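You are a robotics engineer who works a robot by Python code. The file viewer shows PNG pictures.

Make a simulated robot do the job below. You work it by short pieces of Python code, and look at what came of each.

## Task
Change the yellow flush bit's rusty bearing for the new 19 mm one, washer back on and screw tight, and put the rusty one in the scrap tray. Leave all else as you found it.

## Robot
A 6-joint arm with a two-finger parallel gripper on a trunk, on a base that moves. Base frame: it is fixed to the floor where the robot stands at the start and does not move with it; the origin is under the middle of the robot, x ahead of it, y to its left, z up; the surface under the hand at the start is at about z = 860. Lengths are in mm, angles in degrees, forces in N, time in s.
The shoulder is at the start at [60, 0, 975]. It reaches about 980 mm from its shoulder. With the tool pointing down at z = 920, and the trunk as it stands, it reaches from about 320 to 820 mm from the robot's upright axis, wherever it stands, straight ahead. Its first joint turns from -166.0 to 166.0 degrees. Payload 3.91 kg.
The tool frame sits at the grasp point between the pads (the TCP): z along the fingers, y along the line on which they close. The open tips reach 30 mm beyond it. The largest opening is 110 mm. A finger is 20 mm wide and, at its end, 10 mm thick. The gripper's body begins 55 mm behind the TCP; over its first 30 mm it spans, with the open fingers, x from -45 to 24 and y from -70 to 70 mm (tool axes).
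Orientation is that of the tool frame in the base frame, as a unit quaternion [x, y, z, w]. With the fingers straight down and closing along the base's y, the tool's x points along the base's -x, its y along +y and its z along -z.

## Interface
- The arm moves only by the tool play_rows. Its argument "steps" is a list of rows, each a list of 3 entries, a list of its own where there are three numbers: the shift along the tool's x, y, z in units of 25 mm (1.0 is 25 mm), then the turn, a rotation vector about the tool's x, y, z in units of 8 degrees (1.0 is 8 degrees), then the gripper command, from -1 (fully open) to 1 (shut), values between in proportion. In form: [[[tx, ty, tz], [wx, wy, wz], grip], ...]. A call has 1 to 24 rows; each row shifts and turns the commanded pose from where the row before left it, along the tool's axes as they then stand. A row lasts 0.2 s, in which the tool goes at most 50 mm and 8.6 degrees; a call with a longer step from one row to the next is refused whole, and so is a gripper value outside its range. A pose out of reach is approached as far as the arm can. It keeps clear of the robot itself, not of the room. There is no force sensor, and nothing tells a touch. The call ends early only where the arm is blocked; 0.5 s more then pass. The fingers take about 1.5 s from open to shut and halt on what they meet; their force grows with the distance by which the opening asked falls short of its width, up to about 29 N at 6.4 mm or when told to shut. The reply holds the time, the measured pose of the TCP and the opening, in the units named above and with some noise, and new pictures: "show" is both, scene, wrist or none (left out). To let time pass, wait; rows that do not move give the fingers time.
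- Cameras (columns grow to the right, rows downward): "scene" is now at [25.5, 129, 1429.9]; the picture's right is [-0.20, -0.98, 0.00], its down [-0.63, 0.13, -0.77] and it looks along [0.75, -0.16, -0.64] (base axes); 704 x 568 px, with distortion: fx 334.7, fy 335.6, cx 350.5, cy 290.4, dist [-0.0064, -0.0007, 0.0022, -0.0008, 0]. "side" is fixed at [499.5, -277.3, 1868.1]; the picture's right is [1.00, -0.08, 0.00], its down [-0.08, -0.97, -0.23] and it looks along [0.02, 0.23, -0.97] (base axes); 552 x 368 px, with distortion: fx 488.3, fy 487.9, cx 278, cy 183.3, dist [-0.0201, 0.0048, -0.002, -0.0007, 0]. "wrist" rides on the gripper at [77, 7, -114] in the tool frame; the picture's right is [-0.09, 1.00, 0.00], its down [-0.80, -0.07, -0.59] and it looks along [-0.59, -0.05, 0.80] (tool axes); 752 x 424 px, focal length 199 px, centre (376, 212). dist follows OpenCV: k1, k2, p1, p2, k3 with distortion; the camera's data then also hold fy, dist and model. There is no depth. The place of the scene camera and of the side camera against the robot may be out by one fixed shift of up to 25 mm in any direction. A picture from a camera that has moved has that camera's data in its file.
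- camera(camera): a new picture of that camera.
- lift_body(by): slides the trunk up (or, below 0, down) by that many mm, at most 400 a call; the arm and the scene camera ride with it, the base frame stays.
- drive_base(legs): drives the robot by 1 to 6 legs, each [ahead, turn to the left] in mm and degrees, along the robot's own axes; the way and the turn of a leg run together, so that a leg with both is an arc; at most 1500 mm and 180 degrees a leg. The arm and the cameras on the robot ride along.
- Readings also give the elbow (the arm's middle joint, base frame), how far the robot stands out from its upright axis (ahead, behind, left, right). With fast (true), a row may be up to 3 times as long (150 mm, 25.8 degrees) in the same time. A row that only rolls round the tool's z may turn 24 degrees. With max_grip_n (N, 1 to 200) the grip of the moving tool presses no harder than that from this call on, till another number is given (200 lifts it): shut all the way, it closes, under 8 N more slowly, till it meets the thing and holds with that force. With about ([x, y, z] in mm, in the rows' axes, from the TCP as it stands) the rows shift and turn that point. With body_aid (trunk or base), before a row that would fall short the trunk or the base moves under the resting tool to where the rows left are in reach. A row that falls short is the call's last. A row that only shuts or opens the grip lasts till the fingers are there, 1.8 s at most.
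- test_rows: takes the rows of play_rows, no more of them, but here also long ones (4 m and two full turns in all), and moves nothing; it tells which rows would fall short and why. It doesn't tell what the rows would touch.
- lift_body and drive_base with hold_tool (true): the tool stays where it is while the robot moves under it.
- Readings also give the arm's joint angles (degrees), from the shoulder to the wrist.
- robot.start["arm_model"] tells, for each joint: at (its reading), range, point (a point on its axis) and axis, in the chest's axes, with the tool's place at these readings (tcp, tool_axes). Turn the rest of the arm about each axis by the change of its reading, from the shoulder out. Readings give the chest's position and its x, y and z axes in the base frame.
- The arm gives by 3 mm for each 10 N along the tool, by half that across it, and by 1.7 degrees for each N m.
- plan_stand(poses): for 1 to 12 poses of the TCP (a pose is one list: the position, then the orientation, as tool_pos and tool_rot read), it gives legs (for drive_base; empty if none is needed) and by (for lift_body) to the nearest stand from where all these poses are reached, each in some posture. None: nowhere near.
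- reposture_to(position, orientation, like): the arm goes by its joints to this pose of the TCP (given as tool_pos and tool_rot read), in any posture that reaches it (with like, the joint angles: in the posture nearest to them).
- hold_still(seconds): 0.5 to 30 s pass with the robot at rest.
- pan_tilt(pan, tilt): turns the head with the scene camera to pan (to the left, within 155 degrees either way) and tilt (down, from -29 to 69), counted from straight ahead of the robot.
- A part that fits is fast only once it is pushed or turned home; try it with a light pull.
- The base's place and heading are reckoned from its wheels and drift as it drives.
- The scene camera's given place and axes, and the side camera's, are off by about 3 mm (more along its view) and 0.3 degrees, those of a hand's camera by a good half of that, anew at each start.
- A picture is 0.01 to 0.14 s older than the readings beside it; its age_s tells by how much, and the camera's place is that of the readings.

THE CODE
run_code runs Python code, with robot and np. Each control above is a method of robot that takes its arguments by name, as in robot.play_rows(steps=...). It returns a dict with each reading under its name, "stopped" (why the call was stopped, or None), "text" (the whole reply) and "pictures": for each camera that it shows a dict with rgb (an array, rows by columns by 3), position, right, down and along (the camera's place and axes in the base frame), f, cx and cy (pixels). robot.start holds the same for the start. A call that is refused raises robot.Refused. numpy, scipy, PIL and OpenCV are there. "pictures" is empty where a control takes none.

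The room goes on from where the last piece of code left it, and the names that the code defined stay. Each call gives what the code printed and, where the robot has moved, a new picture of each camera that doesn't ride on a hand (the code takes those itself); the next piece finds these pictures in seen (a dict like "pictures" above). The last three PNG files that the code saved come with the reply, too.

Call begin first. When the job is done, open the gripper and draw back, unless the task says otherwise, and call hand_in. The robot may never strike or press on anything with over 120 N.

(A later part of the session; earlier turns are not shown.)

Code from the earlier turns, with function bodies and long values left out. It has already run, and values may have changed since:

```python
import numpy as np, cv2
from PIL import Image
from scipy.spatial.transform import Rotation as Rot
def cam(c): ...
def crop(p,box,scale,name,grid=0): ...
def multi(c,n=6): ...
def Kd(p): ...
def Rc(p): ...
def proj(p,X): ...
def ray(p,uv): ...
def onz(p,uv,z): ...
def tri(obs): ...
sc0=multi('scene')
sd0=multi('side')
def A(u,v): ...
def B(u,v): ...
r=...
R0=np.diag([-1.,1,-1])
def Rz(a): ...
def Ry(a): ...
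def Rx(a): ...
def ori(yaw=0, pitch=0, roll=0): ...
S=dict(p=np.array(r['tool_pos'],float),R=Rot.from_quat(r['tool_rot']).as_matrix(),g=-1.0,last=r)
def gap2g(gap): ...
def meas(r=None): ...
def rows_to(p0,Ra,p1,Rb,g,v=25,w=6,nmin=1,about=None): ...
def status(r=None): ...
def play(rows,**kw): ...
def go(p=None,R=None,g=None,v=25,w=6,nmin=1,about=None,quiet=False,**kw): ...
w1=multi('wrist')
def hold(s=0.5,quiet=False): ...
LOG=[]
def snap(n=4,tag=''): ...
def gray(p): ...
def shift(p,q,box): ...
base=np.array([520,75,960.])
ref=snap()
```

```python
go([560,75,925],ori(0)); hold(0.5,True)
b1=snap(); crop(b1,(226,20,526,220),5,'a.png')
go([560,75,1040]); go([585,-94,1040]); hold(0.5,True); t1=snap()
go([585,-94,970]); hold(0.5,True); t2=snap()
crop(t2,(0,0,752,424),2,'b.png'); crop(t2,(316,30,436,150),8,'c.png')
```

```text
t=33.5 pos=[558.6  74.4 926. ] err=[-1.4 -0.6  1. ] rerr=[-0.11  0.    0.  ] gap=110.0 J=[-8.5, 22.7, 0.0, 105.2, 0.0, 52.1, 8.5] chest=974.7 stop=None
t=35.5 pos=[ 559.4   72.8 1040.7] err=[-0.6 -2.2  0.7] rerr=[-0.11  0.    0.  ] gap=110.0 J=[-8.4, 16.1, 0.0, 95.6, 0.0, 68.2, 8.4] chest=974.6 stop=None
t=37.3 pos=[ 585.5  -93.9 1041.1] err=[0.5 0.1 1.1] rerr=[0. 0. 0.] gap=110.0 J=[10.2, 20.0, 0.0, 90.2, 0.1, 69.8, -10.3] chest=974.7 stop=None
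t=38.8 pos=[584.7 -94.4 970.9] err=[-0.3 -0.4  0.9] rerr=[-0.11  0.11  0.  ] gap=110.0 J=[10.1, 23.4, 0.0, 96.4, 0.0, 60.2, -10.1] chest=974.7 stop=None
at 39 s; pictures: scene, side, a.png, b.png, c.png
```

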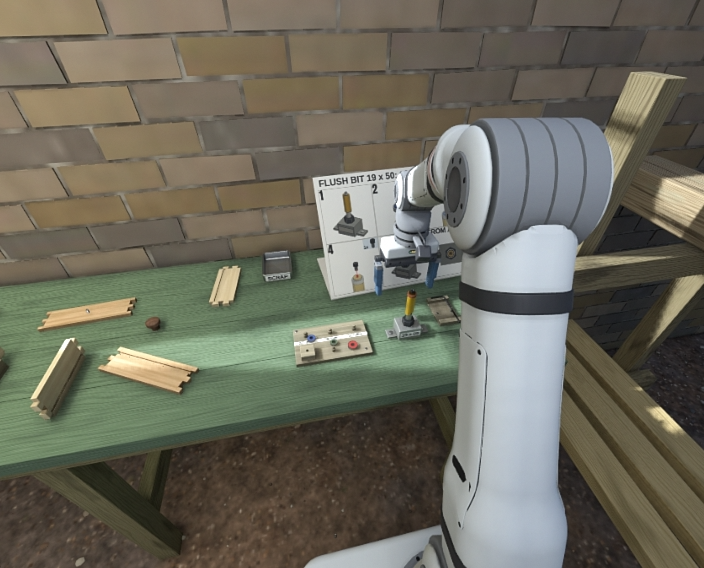

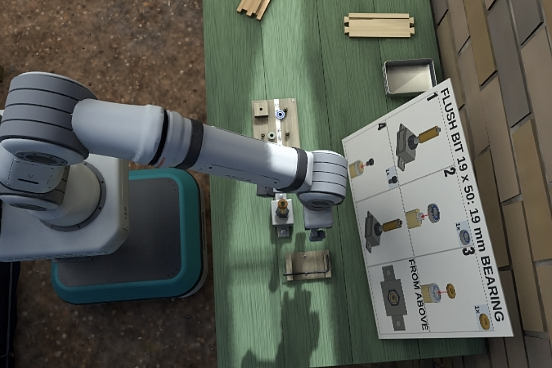

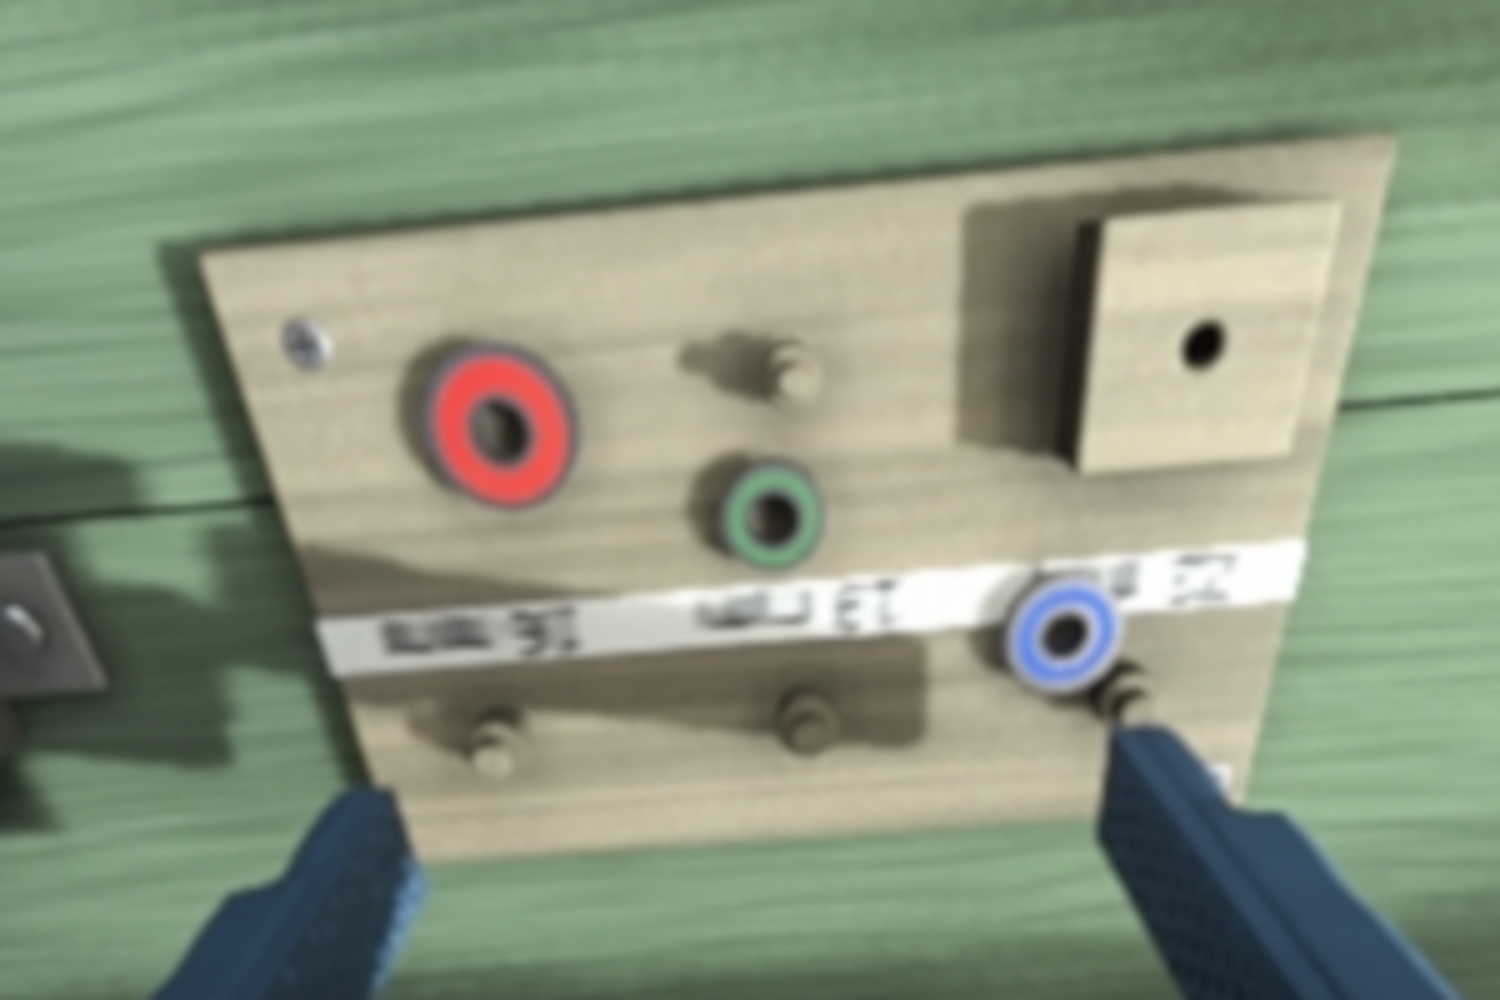

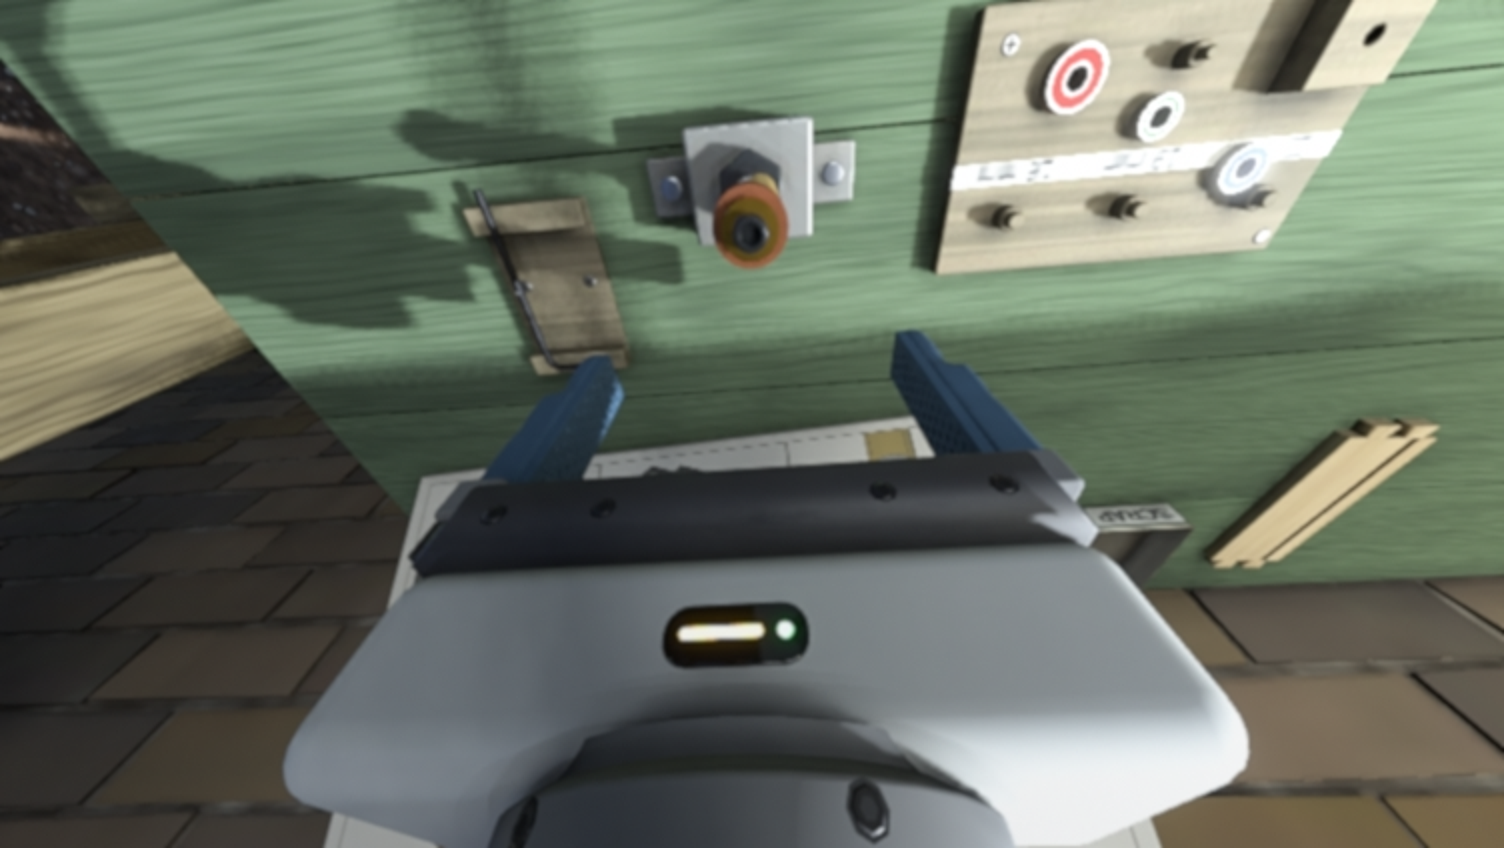

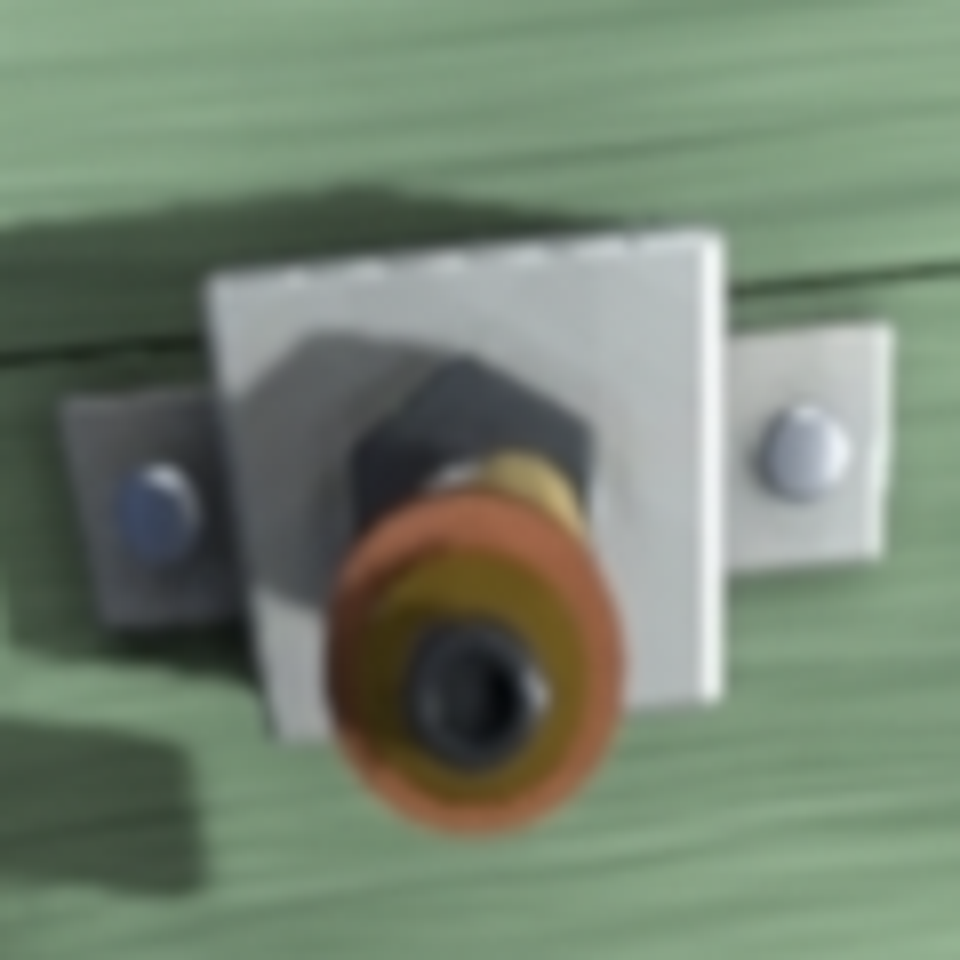

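```python
def ortho(p,c,half,res,z=None,interp=cv2.INTER_CUBIC):
    # top view: image right = -y?? use map convention: up=+x, right=-y
    z=c[2] if z is None else z
    hx,hy=(half,half) if np.isscalar(half) else half
    nx=int(2*hx/res); ny=int(2*hy/res)
    xs=c[0]+hx-(np.arange(nx)+.5)*res; ys=c[1]+hy-(np.arange(ny)+.5)*res
    X,Y=np.meshgrid(xs,ys,indexing='ij')
    P=np.stack([X,Y,np.full_like(X,z)],-1).reshape(-1,3)
    if 'dist' in p: uv=proj(p,P)
    else:
        Q=(P-p['position'])@Rc(p).T; uv=Q[:,:2]/Q[:,2:]*p['f']+[p['cx'],p['cy']]
    uv=uv.reshape(nx,ny,2).astype(np.float32)
    return cv2.remap(p['rgb'],uv[...,0],uv[...,1],interp)
def gam(im,g=0.6): return (255*(np.clip(im,0,255)/255.)**g).astype(np.uint8)
go([590,-90,935],v=15); hold(0.5,True); t3=snap(8)
crop(t3,(0,0,752,424),2,'a.png')
uv=proj(t3,[522,-94,982])[0]; print(uv)
u,v=uv.astype(int)
crop(gam(t3['rgb']),(u-50,v-50,u+50,v+50),10,'b.png')
```

```text
t=40.2 pos=[589.4 -90.9 936.1] err=[-0.6 -0.9  1.1] rerr=[-0.11  0.    0.  ] gap=110.0 J=[9.6, 26.1, 0.0, 97.9, 0.0, 56.0, -9.6] chest=974.7 stop=None
[344.80129504 105.34745068]
at 41 s; pictures: scene, side, a.png, b.png
```

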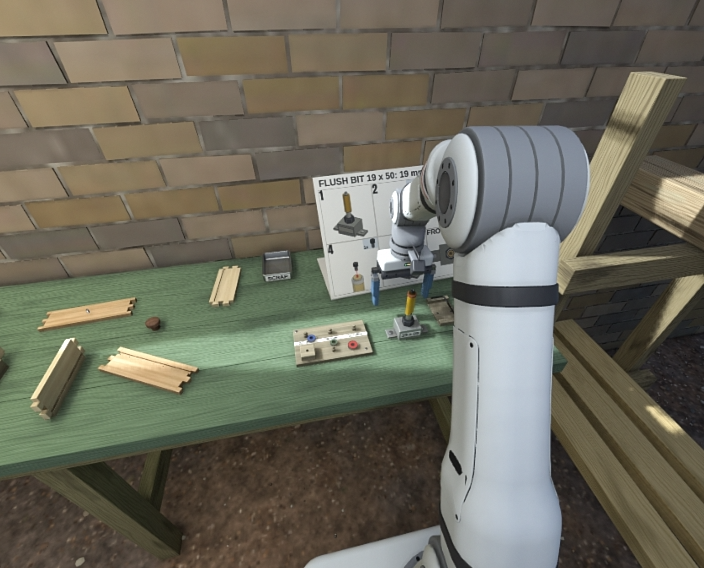

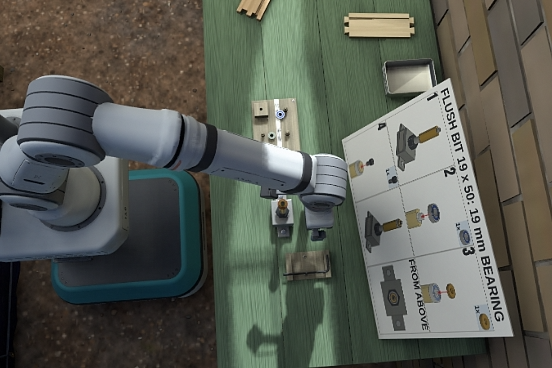

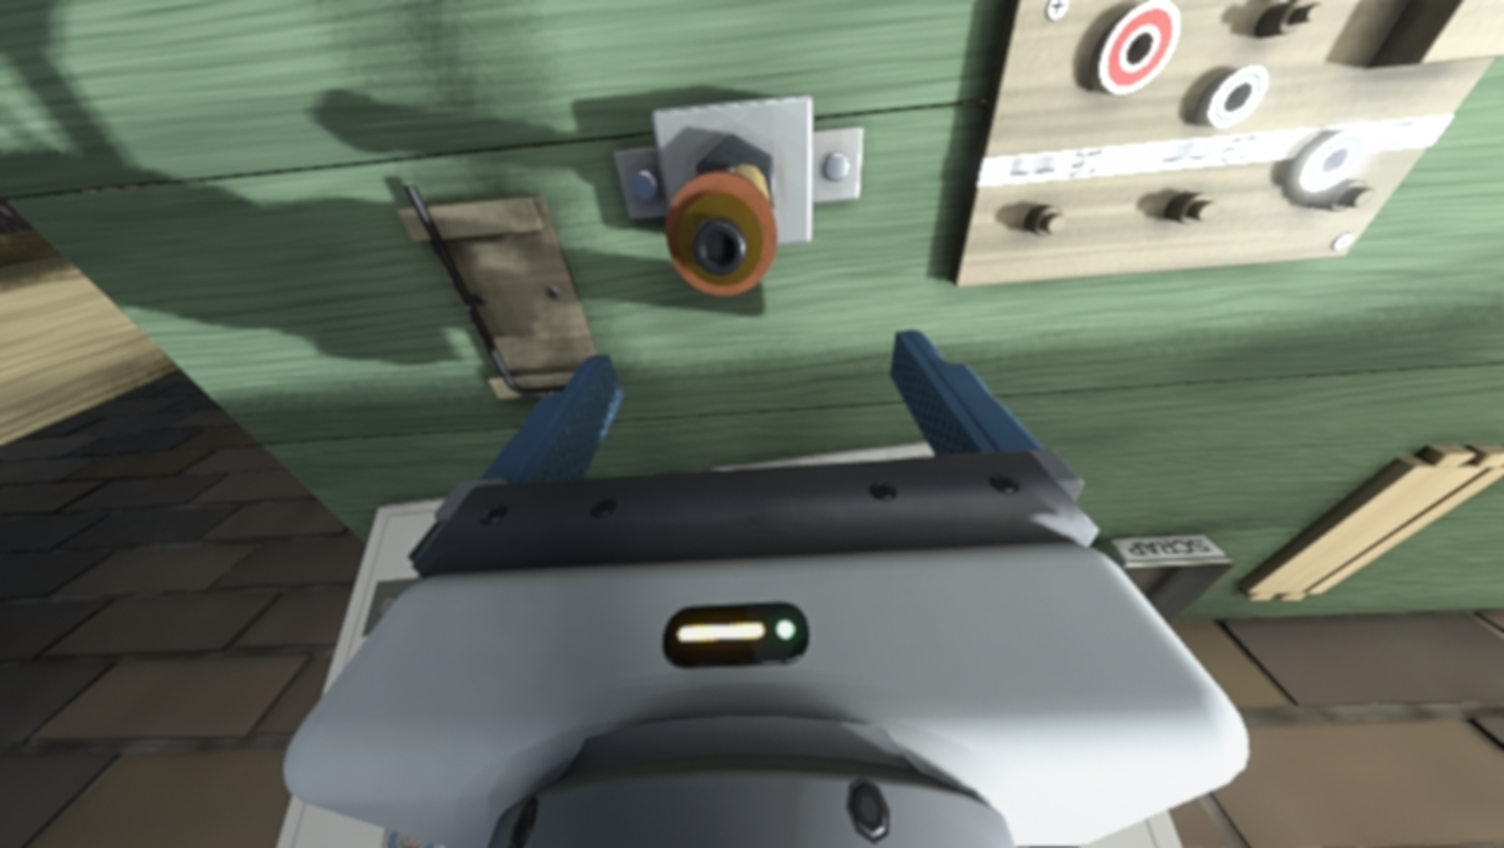

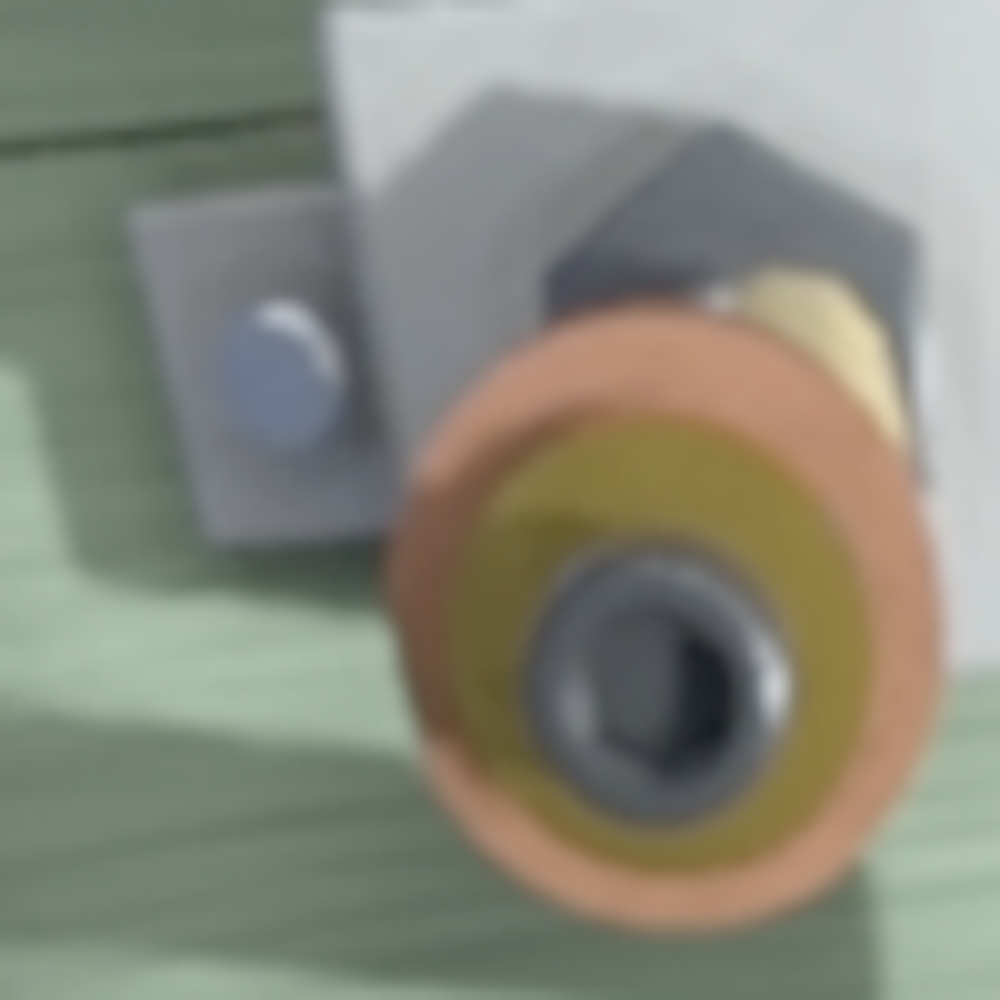

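```python
go([590,-90,1030]); go([600,-215,1030]); go([605,-215,935],v=20); hold(0.5,True); k1=snap(8)
crop(k1,(0,0,752,424),2,'a.png')
Image.fromarray(gam(ortho(k1,[560,-205,875],(65,45),0.125),0.7)).save('b.png')
go([560,-215,925],v=20); hold(0.5,True); k2=snap(8)
crop(gam(k2['rgb'],0.7),(316,100,456,240),8,'c.png')
```

```text
t=41.9 pos=[ 588.5  -89.6 1031.5] err=[-1.5  0.4  1.5] rerr=[-0.11  0.    0.  ] gap=110.0 J=[9.7, 20.7, 0.0, 90.6, 0.0, 68.6, -9.7] chest=974.6 stop=None
t=43.5 pos=[ 599.6 -214.4 1031.1] err=[-0.4  0.6  1.1] rerr=[0. 0. 0.] gap=110.0 J=[21.7, 27.3, 0.0, 80.5, 0.0, 72.3, -21.8] chest=974.7 stop=None
t=45.0 pos=[ 606.  -215.6  935.6] err=[ 1.  -0.6  0.6] rerr=[-0.11  0.11  0.  ] gap=110.0 J=[21.5, 32.5, 0.0, 87.3, 0.0, 60.2, -21.5] chest=974.7 stop=None
t=46.4 pos=[ 559.1 -214.2  926. ] err=[-0.9  0.8  1. ] rerr=[-0.11 -0.11 -0.  ] gap=110.0 J=[23.2, 27.5, 0.0, 97.6, 0.0, 54.8, -23.2] chest=974.6 stop=None
at 47 s; pictures: scene, side, a.png, b.png, c.png
```

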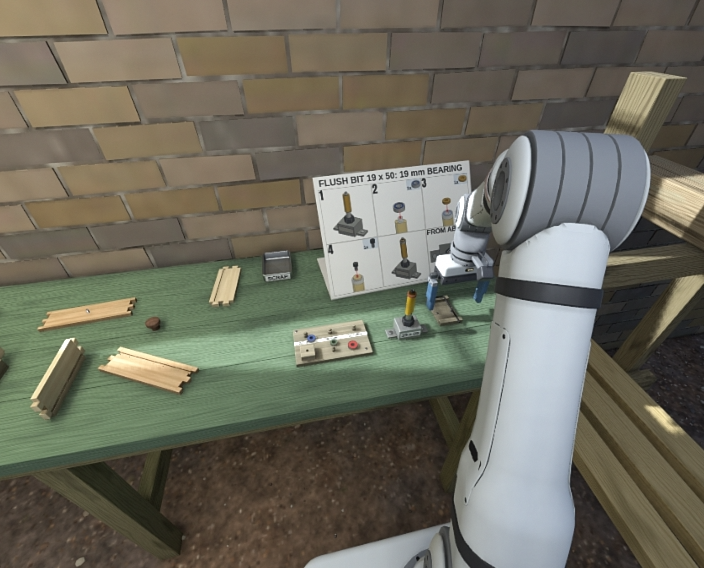

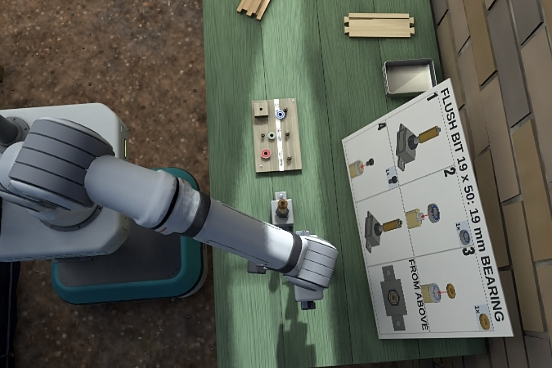

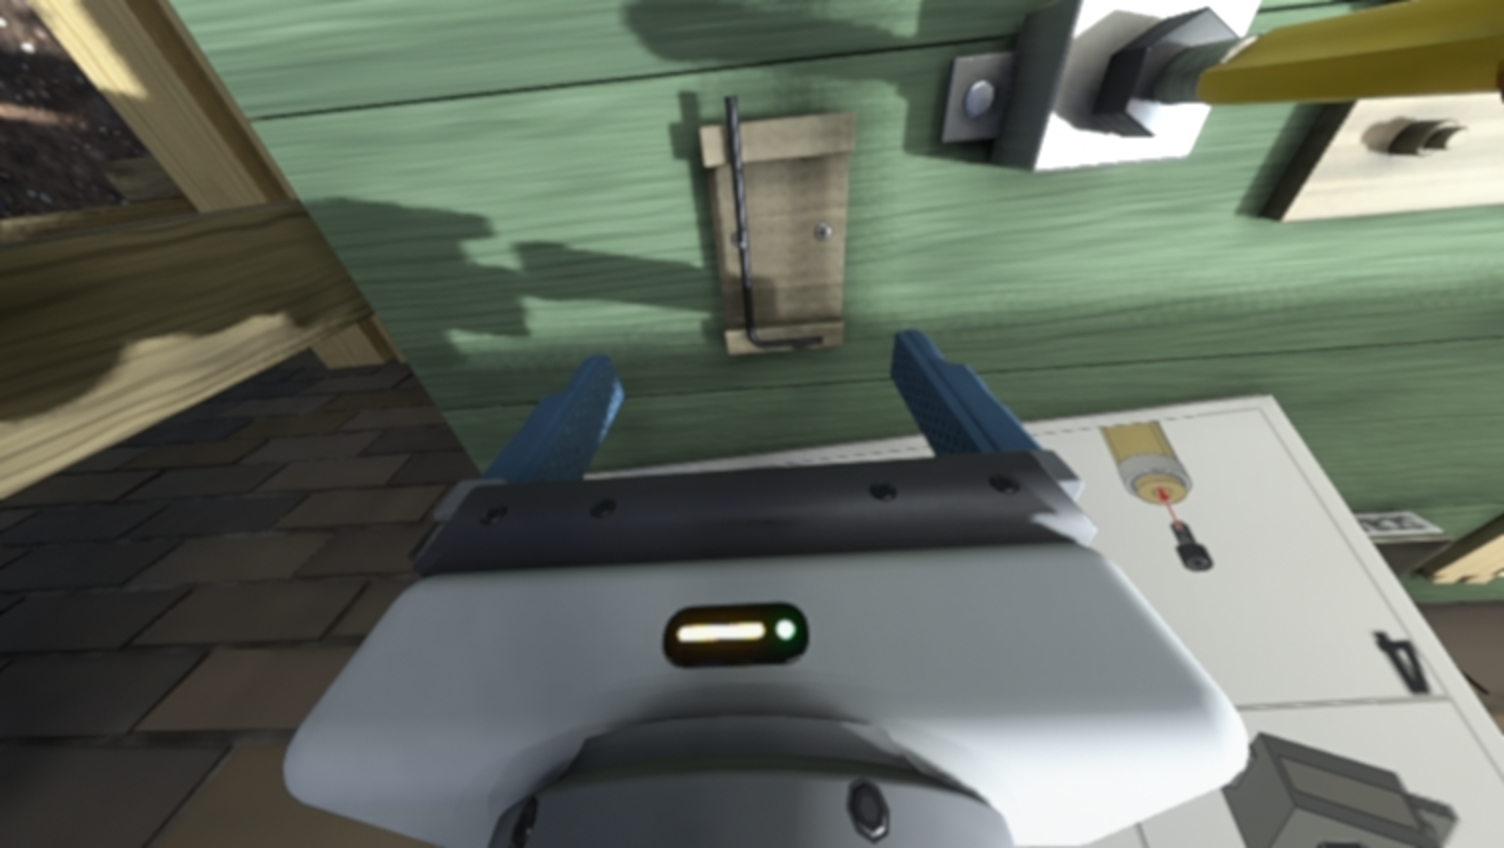

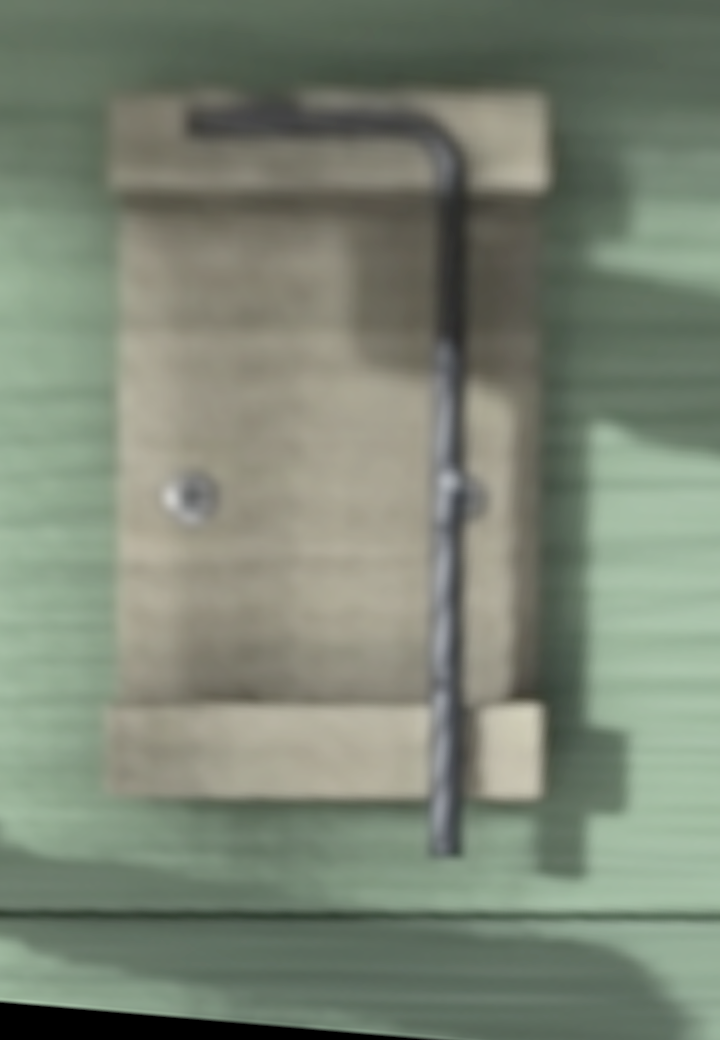

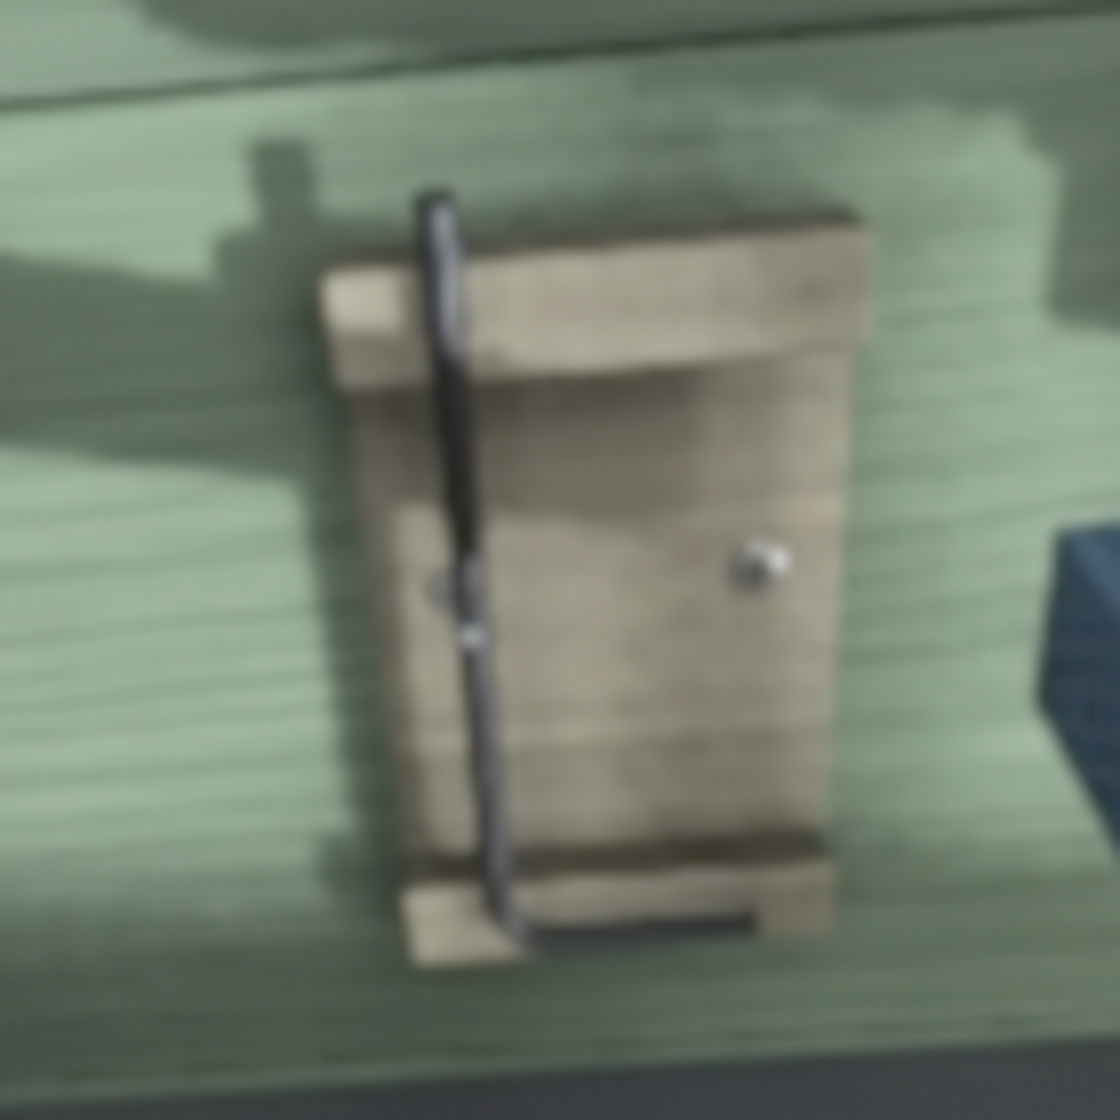

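```python
def view(p,R,n=3,**kw):
    go(p,R,quiet=True,**kw); hold(0.6,True); q=snap(n); return q
go([560,-215,1050],quiet=True)
views=[([520,-200,1045],ori(0)),([520,-150,1045],ori(45)),([510,-100,1045],ori(90)),([500,-50,1045],ori(135)),([500,0,1045],ori(90)),([530,0,1045],ori(0)),
([520,-20,1045],ori(-45)),([510,-60,1045],ori(-90)),([500,-100,1045],ori(-135)),([510,-170,1045],ori(-90)),([540,-100,1050],ori(0)),
([540,-100,1050],ori(0,-25)),([480,-100,1050],ori(0,25)),([520,-100,1065],ori(0,0,25)),([520,-100,1065],ori(0,0,-25)),([520,70,1040],ori(0)),
([520,80,945],ori(0)),([510,90,945],ori(45)),([510,80,945],ori(90)),([500,80,945],ori(135)),([520,100,945],ori(60)),([540,110,945],ori(0)),([520,80,945],ori(-45)),([510,60,945],ori(-90)),([500,80,945],ori(-135)),([520,80,945],ori(-60)),([530,80,945],ori(0))]
for p,R in views:
    q=view(p,R); print(q['cp'].round(0),(q['mp']-q['cp']).round(1),q['J'])
print(len(LOG))
```

```text
[ 520. -200. 1045.] [0.1 1.2 1. ] [ 23.5  15.5   0.   95.7   0.   68.8 -23.5]
[ 520. -150. 1045.] [-0.8  0.1  2.2] [ 18.2  13.    0.   99.2   0.2  67.9 -63.3]
[ 510. -100. 1045.] [ 0.1 -1.2  1.1] [  12.7   10.     0.   103.2    0.4   67.  -103. ]
[ 500.  -50. 1045.] [-0.7 -0.3  0.4] [   6.5    7.4    0.   106.5    0.    65.9 -141.6]
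[ 500.    0. 1045.] [-1.4 -0.3  1. ] [  0.    6.7   0.  107.3   0.   65.8 -90.2]
[ 530.    0. 1045.] [-0.7 -0.5  2.7] [ 0.000e+00  1.120e+01  0.000e+00  1.016e+02 -1.000e-01  6.750e+01
 -1.000e-01]
[ 520.  -20. 1045.] [-1.4 -1.7  2.5] [ 2.400e+00  9.800e+00  0.000e+00  1.034e+02 -1.000e-01  6.670e+01
  4.270e+01]
[ 510.  -60. 1045.] [-0.5 -0.9  3.3] [  7.8   8.8   0.  104.7   0.3  66.5  81.8]
[ 500. -100. 1045.] [ 0.  -0.2  1.9] [1.280e+01 8.400e+00 0.000e+00 1.051e+02 1.000e-01 6.620e+01 1.221e+02]
[ 510. -170. 1045.] [0.3 2.  0.8] [20.6 12.5  0.  99.9  0.  67.7 69.1]
[ 540. -100. 1050.] [-0.4  0.5  0.2] [ 11.8  13.7   0.   97.5   0.   69.  -12. ]
[ 540. -100. 1050.] [-0.9  0.   0.5] [ 14.2   3.2   0.  113.9   9.2  39.1 -19.9]
[ 480. -100. 1050.] [ 0.8 -0.8  1.3] [ 11.3  18.2   0.   94.3  -4.7  92.3 -10.5]
[ 520. -100. 1065.] [ 0.5 -0.4 -0.2] [  1.8   9.8   0.  103.5 -26.7  68.2   8.5]
[ 520. -100. 1065.] [0.3 0.4 1.2] [ 22.1  14.9   0.   96.5  23.5  79.7 -28.8]
[ 520.   70. 1040.] [-1.1  0.1 -0.1] [ -8.5  10.6   0.  103.4   0.2  65.9   8.3]
[520.  80. 945.] [-1.4 -0.2  2.9] [ -9.8  16.4   0.  111.    0.3  52.4   9.6]
[510.  90. 945.] [ 0.  -0.9  1. ] [-11.2  15.6   0.  112.5   0.3  51.9 -34. ]
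[510.  80. 945.] [-0.2  0.5  1.3] [-10.   15.4   0.  112.7   0.2  51.8 -80.2]
[500.  80. 945.] [ 0.  -0.6  2.4] [-1.030e+01  1.420e+01  0.000e+00  1.144e+02  1.000e-01  5.160e+01
 -1.248e+02]
[520. 100. 945.] [1.9 0.5 1.8] [-12.2  17.2   0.  110.1   0.2  52.8 -48.2]
[540. 110. 945.] [-0.4 -1.2  1.2] [-1.280e+01  1.980e+01  0.000e+00  1.062e+02  1.000e-01  5.420e+01
  1.230e+01]
[520.  80. 945.] [-1.6 -0.1  1.7] [ -9.7  16.6   0.  111.    0.3  52.4  54.4]
[510.  60. 945.] [0.2 0.7 0.3] [ -7.4  15.1   0.  113.3   0.3  51.4  97. ]
[500.  80. 945.] [-0.1  0.9  2.3] [-10.3  14.2   0.  114.5   0.   51.2 145.3]
[520.  80. 945.] [-0.7 -1.4  1.4] [-9.80e+00  1.66e+01  0.00e+00  1.11e+02  1.00e-01  5.24e+01  6.94e+01]
[530.  80. 945.] [ 0.1 -0.3  2.4] [-9.600e+00  1.790e+01  0.000e+00  1.092e+02  1.000e-01  5.310e+01
  9.500e+00]
44
at 121 s; pictures: scene, side
```

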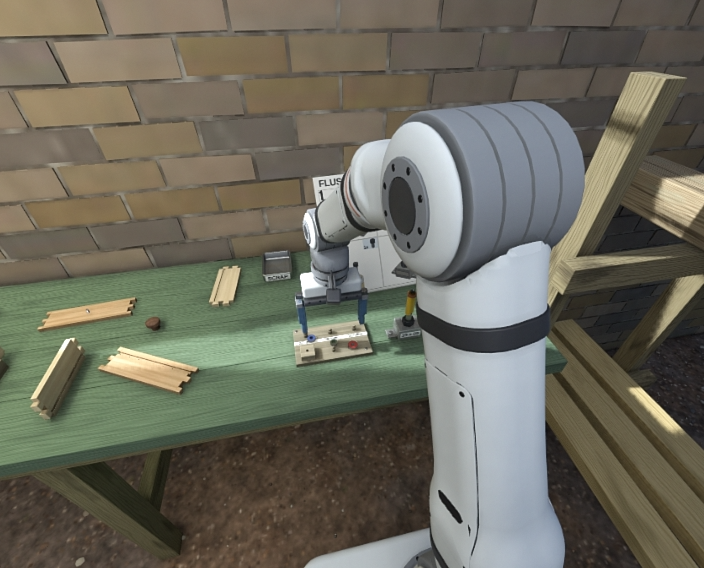

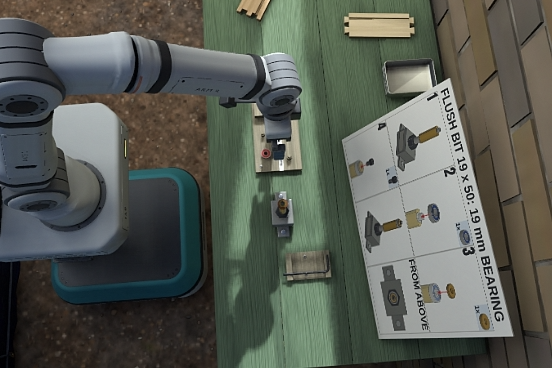

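```python
np.set_printoptions(suppress=True,linewidth=170)
import pickle,os
print(os.cpu_count())
pickle.dump(LOG,open('log.pkl','wb'))
ZT=860.
GX=np.arange(380,760,1.0); GY=np.arange(-390,400,1.0)
GXX,GYY=np.meshgrid(GX,GY,indexing='ij')
def tmask(p):
    im=cv2.GaussianBlur(p['rgb'].astype(np.float32),(0,0),0.8)
    r_,g_,b_=im[...,0],im[...,1],im[...,2]
    m=(g_>1.10*r_)&(g_>1.12*b_)&(g_>45)&(g_<235)
    m=cv2.morphologyEx(m.astype(np.uint8),cv2.MORPH_CLOSE,np.ones((3,3),np.uint8))
    m=cv2.erode(m,np.ones((5,5),np.uint8)); m[:2]=0;m[-2:]=0;m[:,:2]=0;m[:,-2:]=0
    return m
def rect(p,pos=None,R=None,z=None):
    pos=p['position'] if pos is None else pos; R=Rc(p) if R is None else R; z=ZT if z is None else z
    P=np.stack([GXX-pos[0],GYY-pos[1],np.full_like(GXX,z-pos[2])],-1)
    Q=P@R.T; d=np.maximum(Q[...,2],1)
    u=(Q[...,0]/d*p['f']+p['cx']).astype(np.float32); v=(Q[...,1]/d*p['f']+p['cy']).astype(np.float32)
    g=cv2.remap(np.log(gray(p)+5),u,v,cv2.INTER_CUBIC)
    m=cv2.remap(tmask(p).astype(np.float32),u,v,cv2.INTER_LINEAR)>0.99
    dist=np.linalg.norm(P,axis=-1)
    foot=d/p['f']*dist/abs(z-pos[2])   # about the long pixel footprint
    m&=(Q[...,2]>30)&(foot<2.6)
    mf=m.astype(np.float32)
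    def nb(s): return cv2.GaussianBlur(g*mf,(0,0),s)/np.maximum(cv2.GaussianBlur(mf,(0,0),s),1e-3)
    h=(nb(0.9)-nb(2.8))*mf
    return h,m
hs=[rect(LOG[i]) for i in (15,19,33)]
Image.fromarray(np.vstack([np.clip(128+h*2500,0,255)*m for h,m in hs]).astype(np.uint8)).resize((1185,1710)).save('a.png')
```

```text
2
at 121 s; pictures: a.png
```

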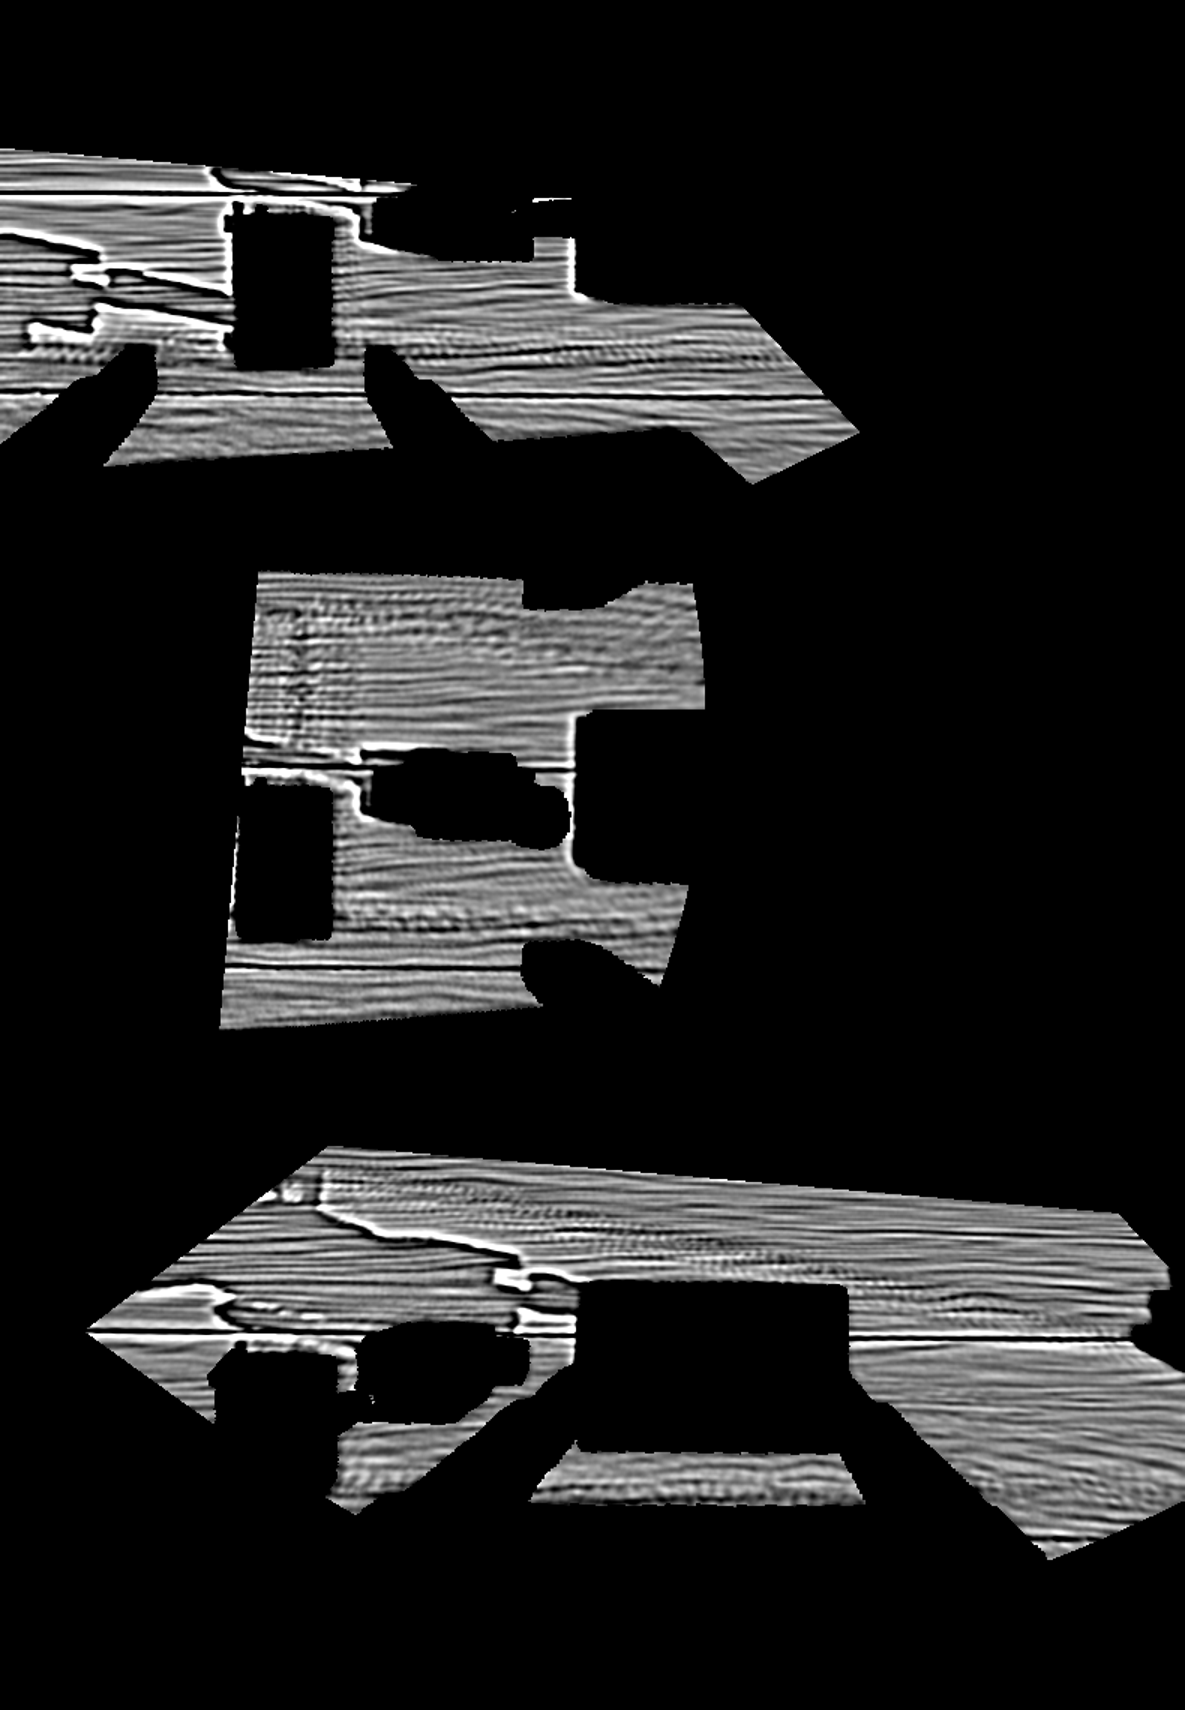

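```python
from scipy.optimize import least_squares
def o2w(c,half,res,col,row):
    hx,hy=(half,half) if np.isscalar(half) else half
    return np.array([c[0]+hx-(row+.5)*res,c[1]+hy-(col+.5)*res,c[2]])
LM={'red':np.array([497.,36,876]),'hole':np.array([493.,135,884]),'green':np.array([512,75,876.]),'blue':np.array([534,122,876.]),'top':np.array([524,-90,981.]),'boltL':np.array([522,-55,866.]),'boltR':np.array([522,-130,866.])}
idx=[0,11,12,13,14,15,16]+list(range(17,44))
tiles=[]
for i in idx[::2]:
    p=LOG[i]
    tiles.append(np.vstack([ortho(p,LM[k],16,0.32) for k in LM]))
Image.fromarray(np.hstack(tiles)).save('a.png')
```

```text
at 121 s; pictures: a.png
```

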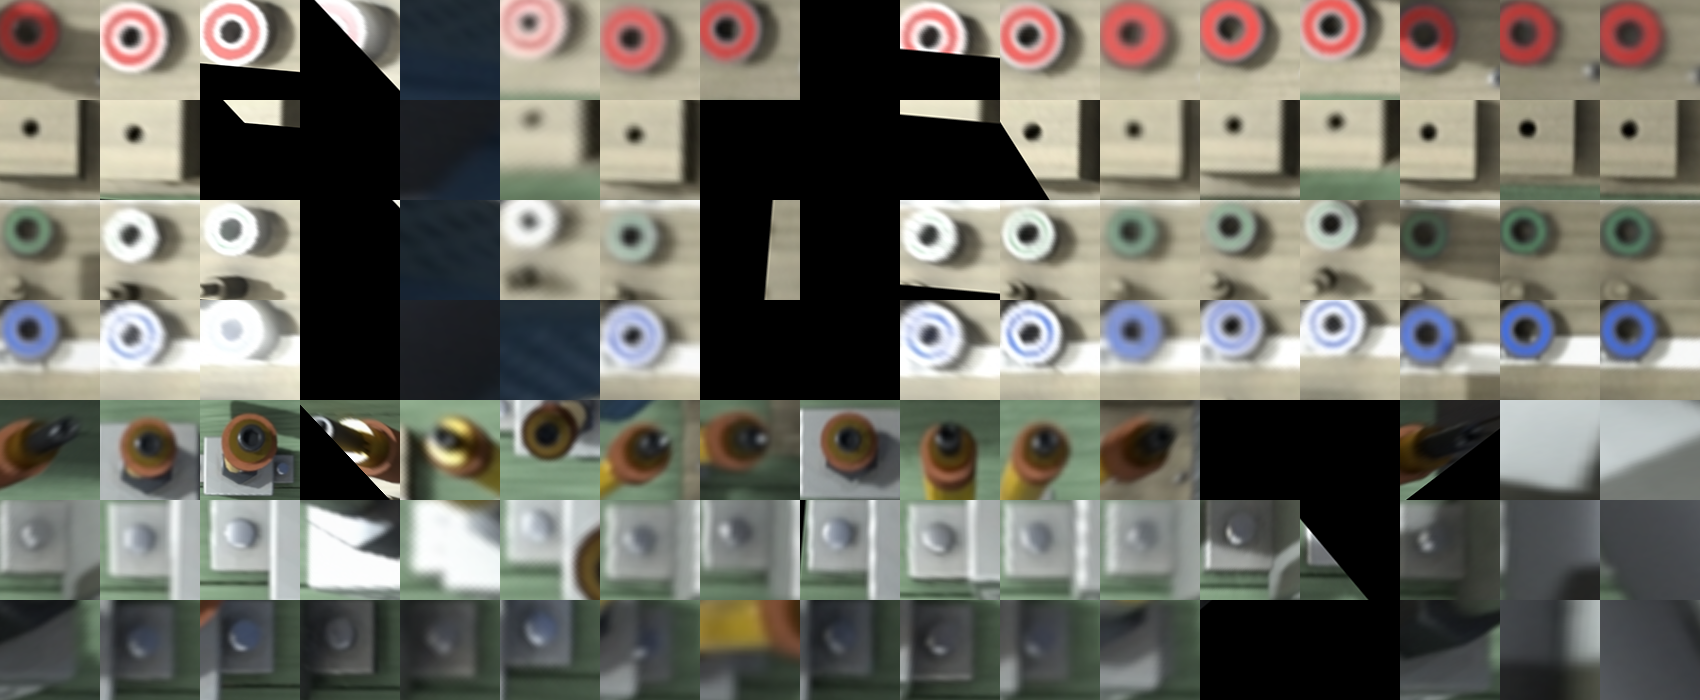

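```python
def vis(p,X,marg=8):
    uv=proj(p,X)[0]; 
    if (X-p['position'])@p['along']<20: return False
    u,v=uv
    if u<marg or u>752-marg or v<marg or v>424-marg: return False
    return HM[int(v),int(u)]==0
HM=np.zeros((424,752),np.uint8)
cv2.fillPoly(HM,[np.array([[288,174],[308,174],[314,196],[298,238],[464,227],[443,188],[446,162],[462,162],[472,178],[486,180],[522,222],[545,240],[552,268],[628,368],[628,392],[550,424],[220,424],[138,392],[140,372],[204,288],[202,276],[220,244],[242,234],[268,196],[280,190]])],1)
HM=cv2.dilate(HM,np.ones((9,9),np.uint8))
def darkblob(p,c,r,half=7,res=0.2):
    o=cv2.cvtColor(ortho(p,c,half,res),cv2.COLOR_RGB2GRAY).astype(np.float32)
    s=r/res
    d=cv2.GaussianBlur(o,(0,0),s*0.55)-cv2.GaussianBlur(o,(0,0),s*1.1)
    n=o.shape[0]; yy,xx=np.mgrid[:n,:n]; d2=np.where(np.hypot(xx-n/2,yy-n/2)<4.5/res,d,1e9)
    i,j=np.unravel_index(d2.argmin(),d.shape)
    dx=(d[i,j-1]-d[i,j+1])/(2*(d[i,j-1]+d[i,j+1]-2*d[i,j])); dy=(d[i-1,j]-d[i+1,j])/(2*(d[i-1,j]+d[i+1,j]-2*d[i,j]))
    return o2w(c,half,res,j+dx,i+dy),-d[i,j]
L0={'red':(np.array([502.,42,876]),3.5),'hole':(np.array([499.5,141,884]),2.8),'green':(np.array([518,81.5,876.]),3.5),'blue':(np.array([540,128,876.]),3.5)}
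obs=[]
for i in idx:
    p=LOG[i]
    for k,(c,r_) in L0.items():
        if vis(p,c,12) and np.linalg.norm(c-p['position'])<380:
            X,s=darkblob(p,c,r_,half=12)
            if s>8: obs.append((i,k,proj(p,X)[0]))
print(len(obs))
names=list(L0)
def campose(p,he,d=np.zeros(6)):
    R=Rc(p); pos=p['position']+R.T@he[:3]+d[:3]
    R=Rot.from_rotvec(np.radians(he[3:6])).as_matrix()@R@Rot.from_rotvec(np.radians(d[3:])).as_matrix()
    return pos,R
def pj(pos,R,X,f=199.4):
    Q=(X-pos)@R.T; return Q[...,:2]/Q[...,2:]*f+[376,212]
def res0(x):
    he=x[:6]; P=x[6:].reshape(-1,3); out=[]
    for i,k,uv in obs:
        pos,R=campose(LOG[i],he); out+=list(pj(pos,R,P[names.index(k)])-uv)
    return np.r_[out,he[:3]/3,he[3:]/0.4]
s=least_squares(res0,np.r_[np.zeros(6),np.concatenate([L0[k][0] for k in names])],loss='soft_l1')
print(s.x[:6].round(2),s.x[6:].reshape(-1,3).round(1),np.median(abs(s.fun)),np.std(s.fun))
HE=s.x[:6].copy()
```

```text
94
[ 0.01 -1.21  1.95  0.19 -0.11 -0.04] [[503.5  43.3 872.6]
 [500.2 141.6 880.6]
 [519.2  82.9 872.7]
 [541.  129.5 872.9]] 0.479225841598222 0.7470107328677992
at 121 s; pictures: none, as the robot has not moved
```

```python
def withpose(p,pos,R):
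    q=dict(p); q['position']=pos; q['right'],q['down'],q['along']=R[0],R[1],R[2]; return q
def gridimg(p,c,half,res,step=10,g=1.0):
    o=gam(ortho(p,c,half,res),g).copy()
    hx,hy=(half,half) if np.isscalar(half) else half
    for x in np.arange(np.ceil((c[0]-hx)/step)*step,c[0]+hx,step):
        r_=int(round((c[0]+hx-x)/res-.5)); cv2.line(o,(0,r_),(12,r_),(255,255,0),1); cv2.putText(o,f'{x:g}',(14,r_+4),0,0.4,(255,255,0),1)
        for y in np.arange(np.ceil((c[1]-hy)/step)*step,c[1]+hy,step):
            c_=int(round((c[1]+hy-y)/res-.5)); cv2.circle(o,(c_,r_),1,(255,0,255),-1)
    for y in np.arange(np.ceil((c[1]-hy)/step)*step,c[1]+hy,step):
        c_=int(round((c[1]+hy-y)/res-.5)); cv2.line(o,(c_,0),(c_,12),(255,255,0),1); cv2.putText(o,f'{y:g}',(c_-14,24),0,0.4,(255,255,0),1)
    return o
def sv(a,n): Image.fromarray(a).save(n)
C=lambda p: withpose(p,*campose(p,HE))
sv(gridimg(C(b1),[530,85,866.5],(65,90),0.15),'a.png')
sv(gridimg(C(t2),[530,-90,885],(45,65),0.12),'b.png')
sv(gridimg(C(k1),[565,-205,870],(60,45),0.12),'c.png')
```

```text
at 121 s; pictures: a.png, b.png, c.png
```

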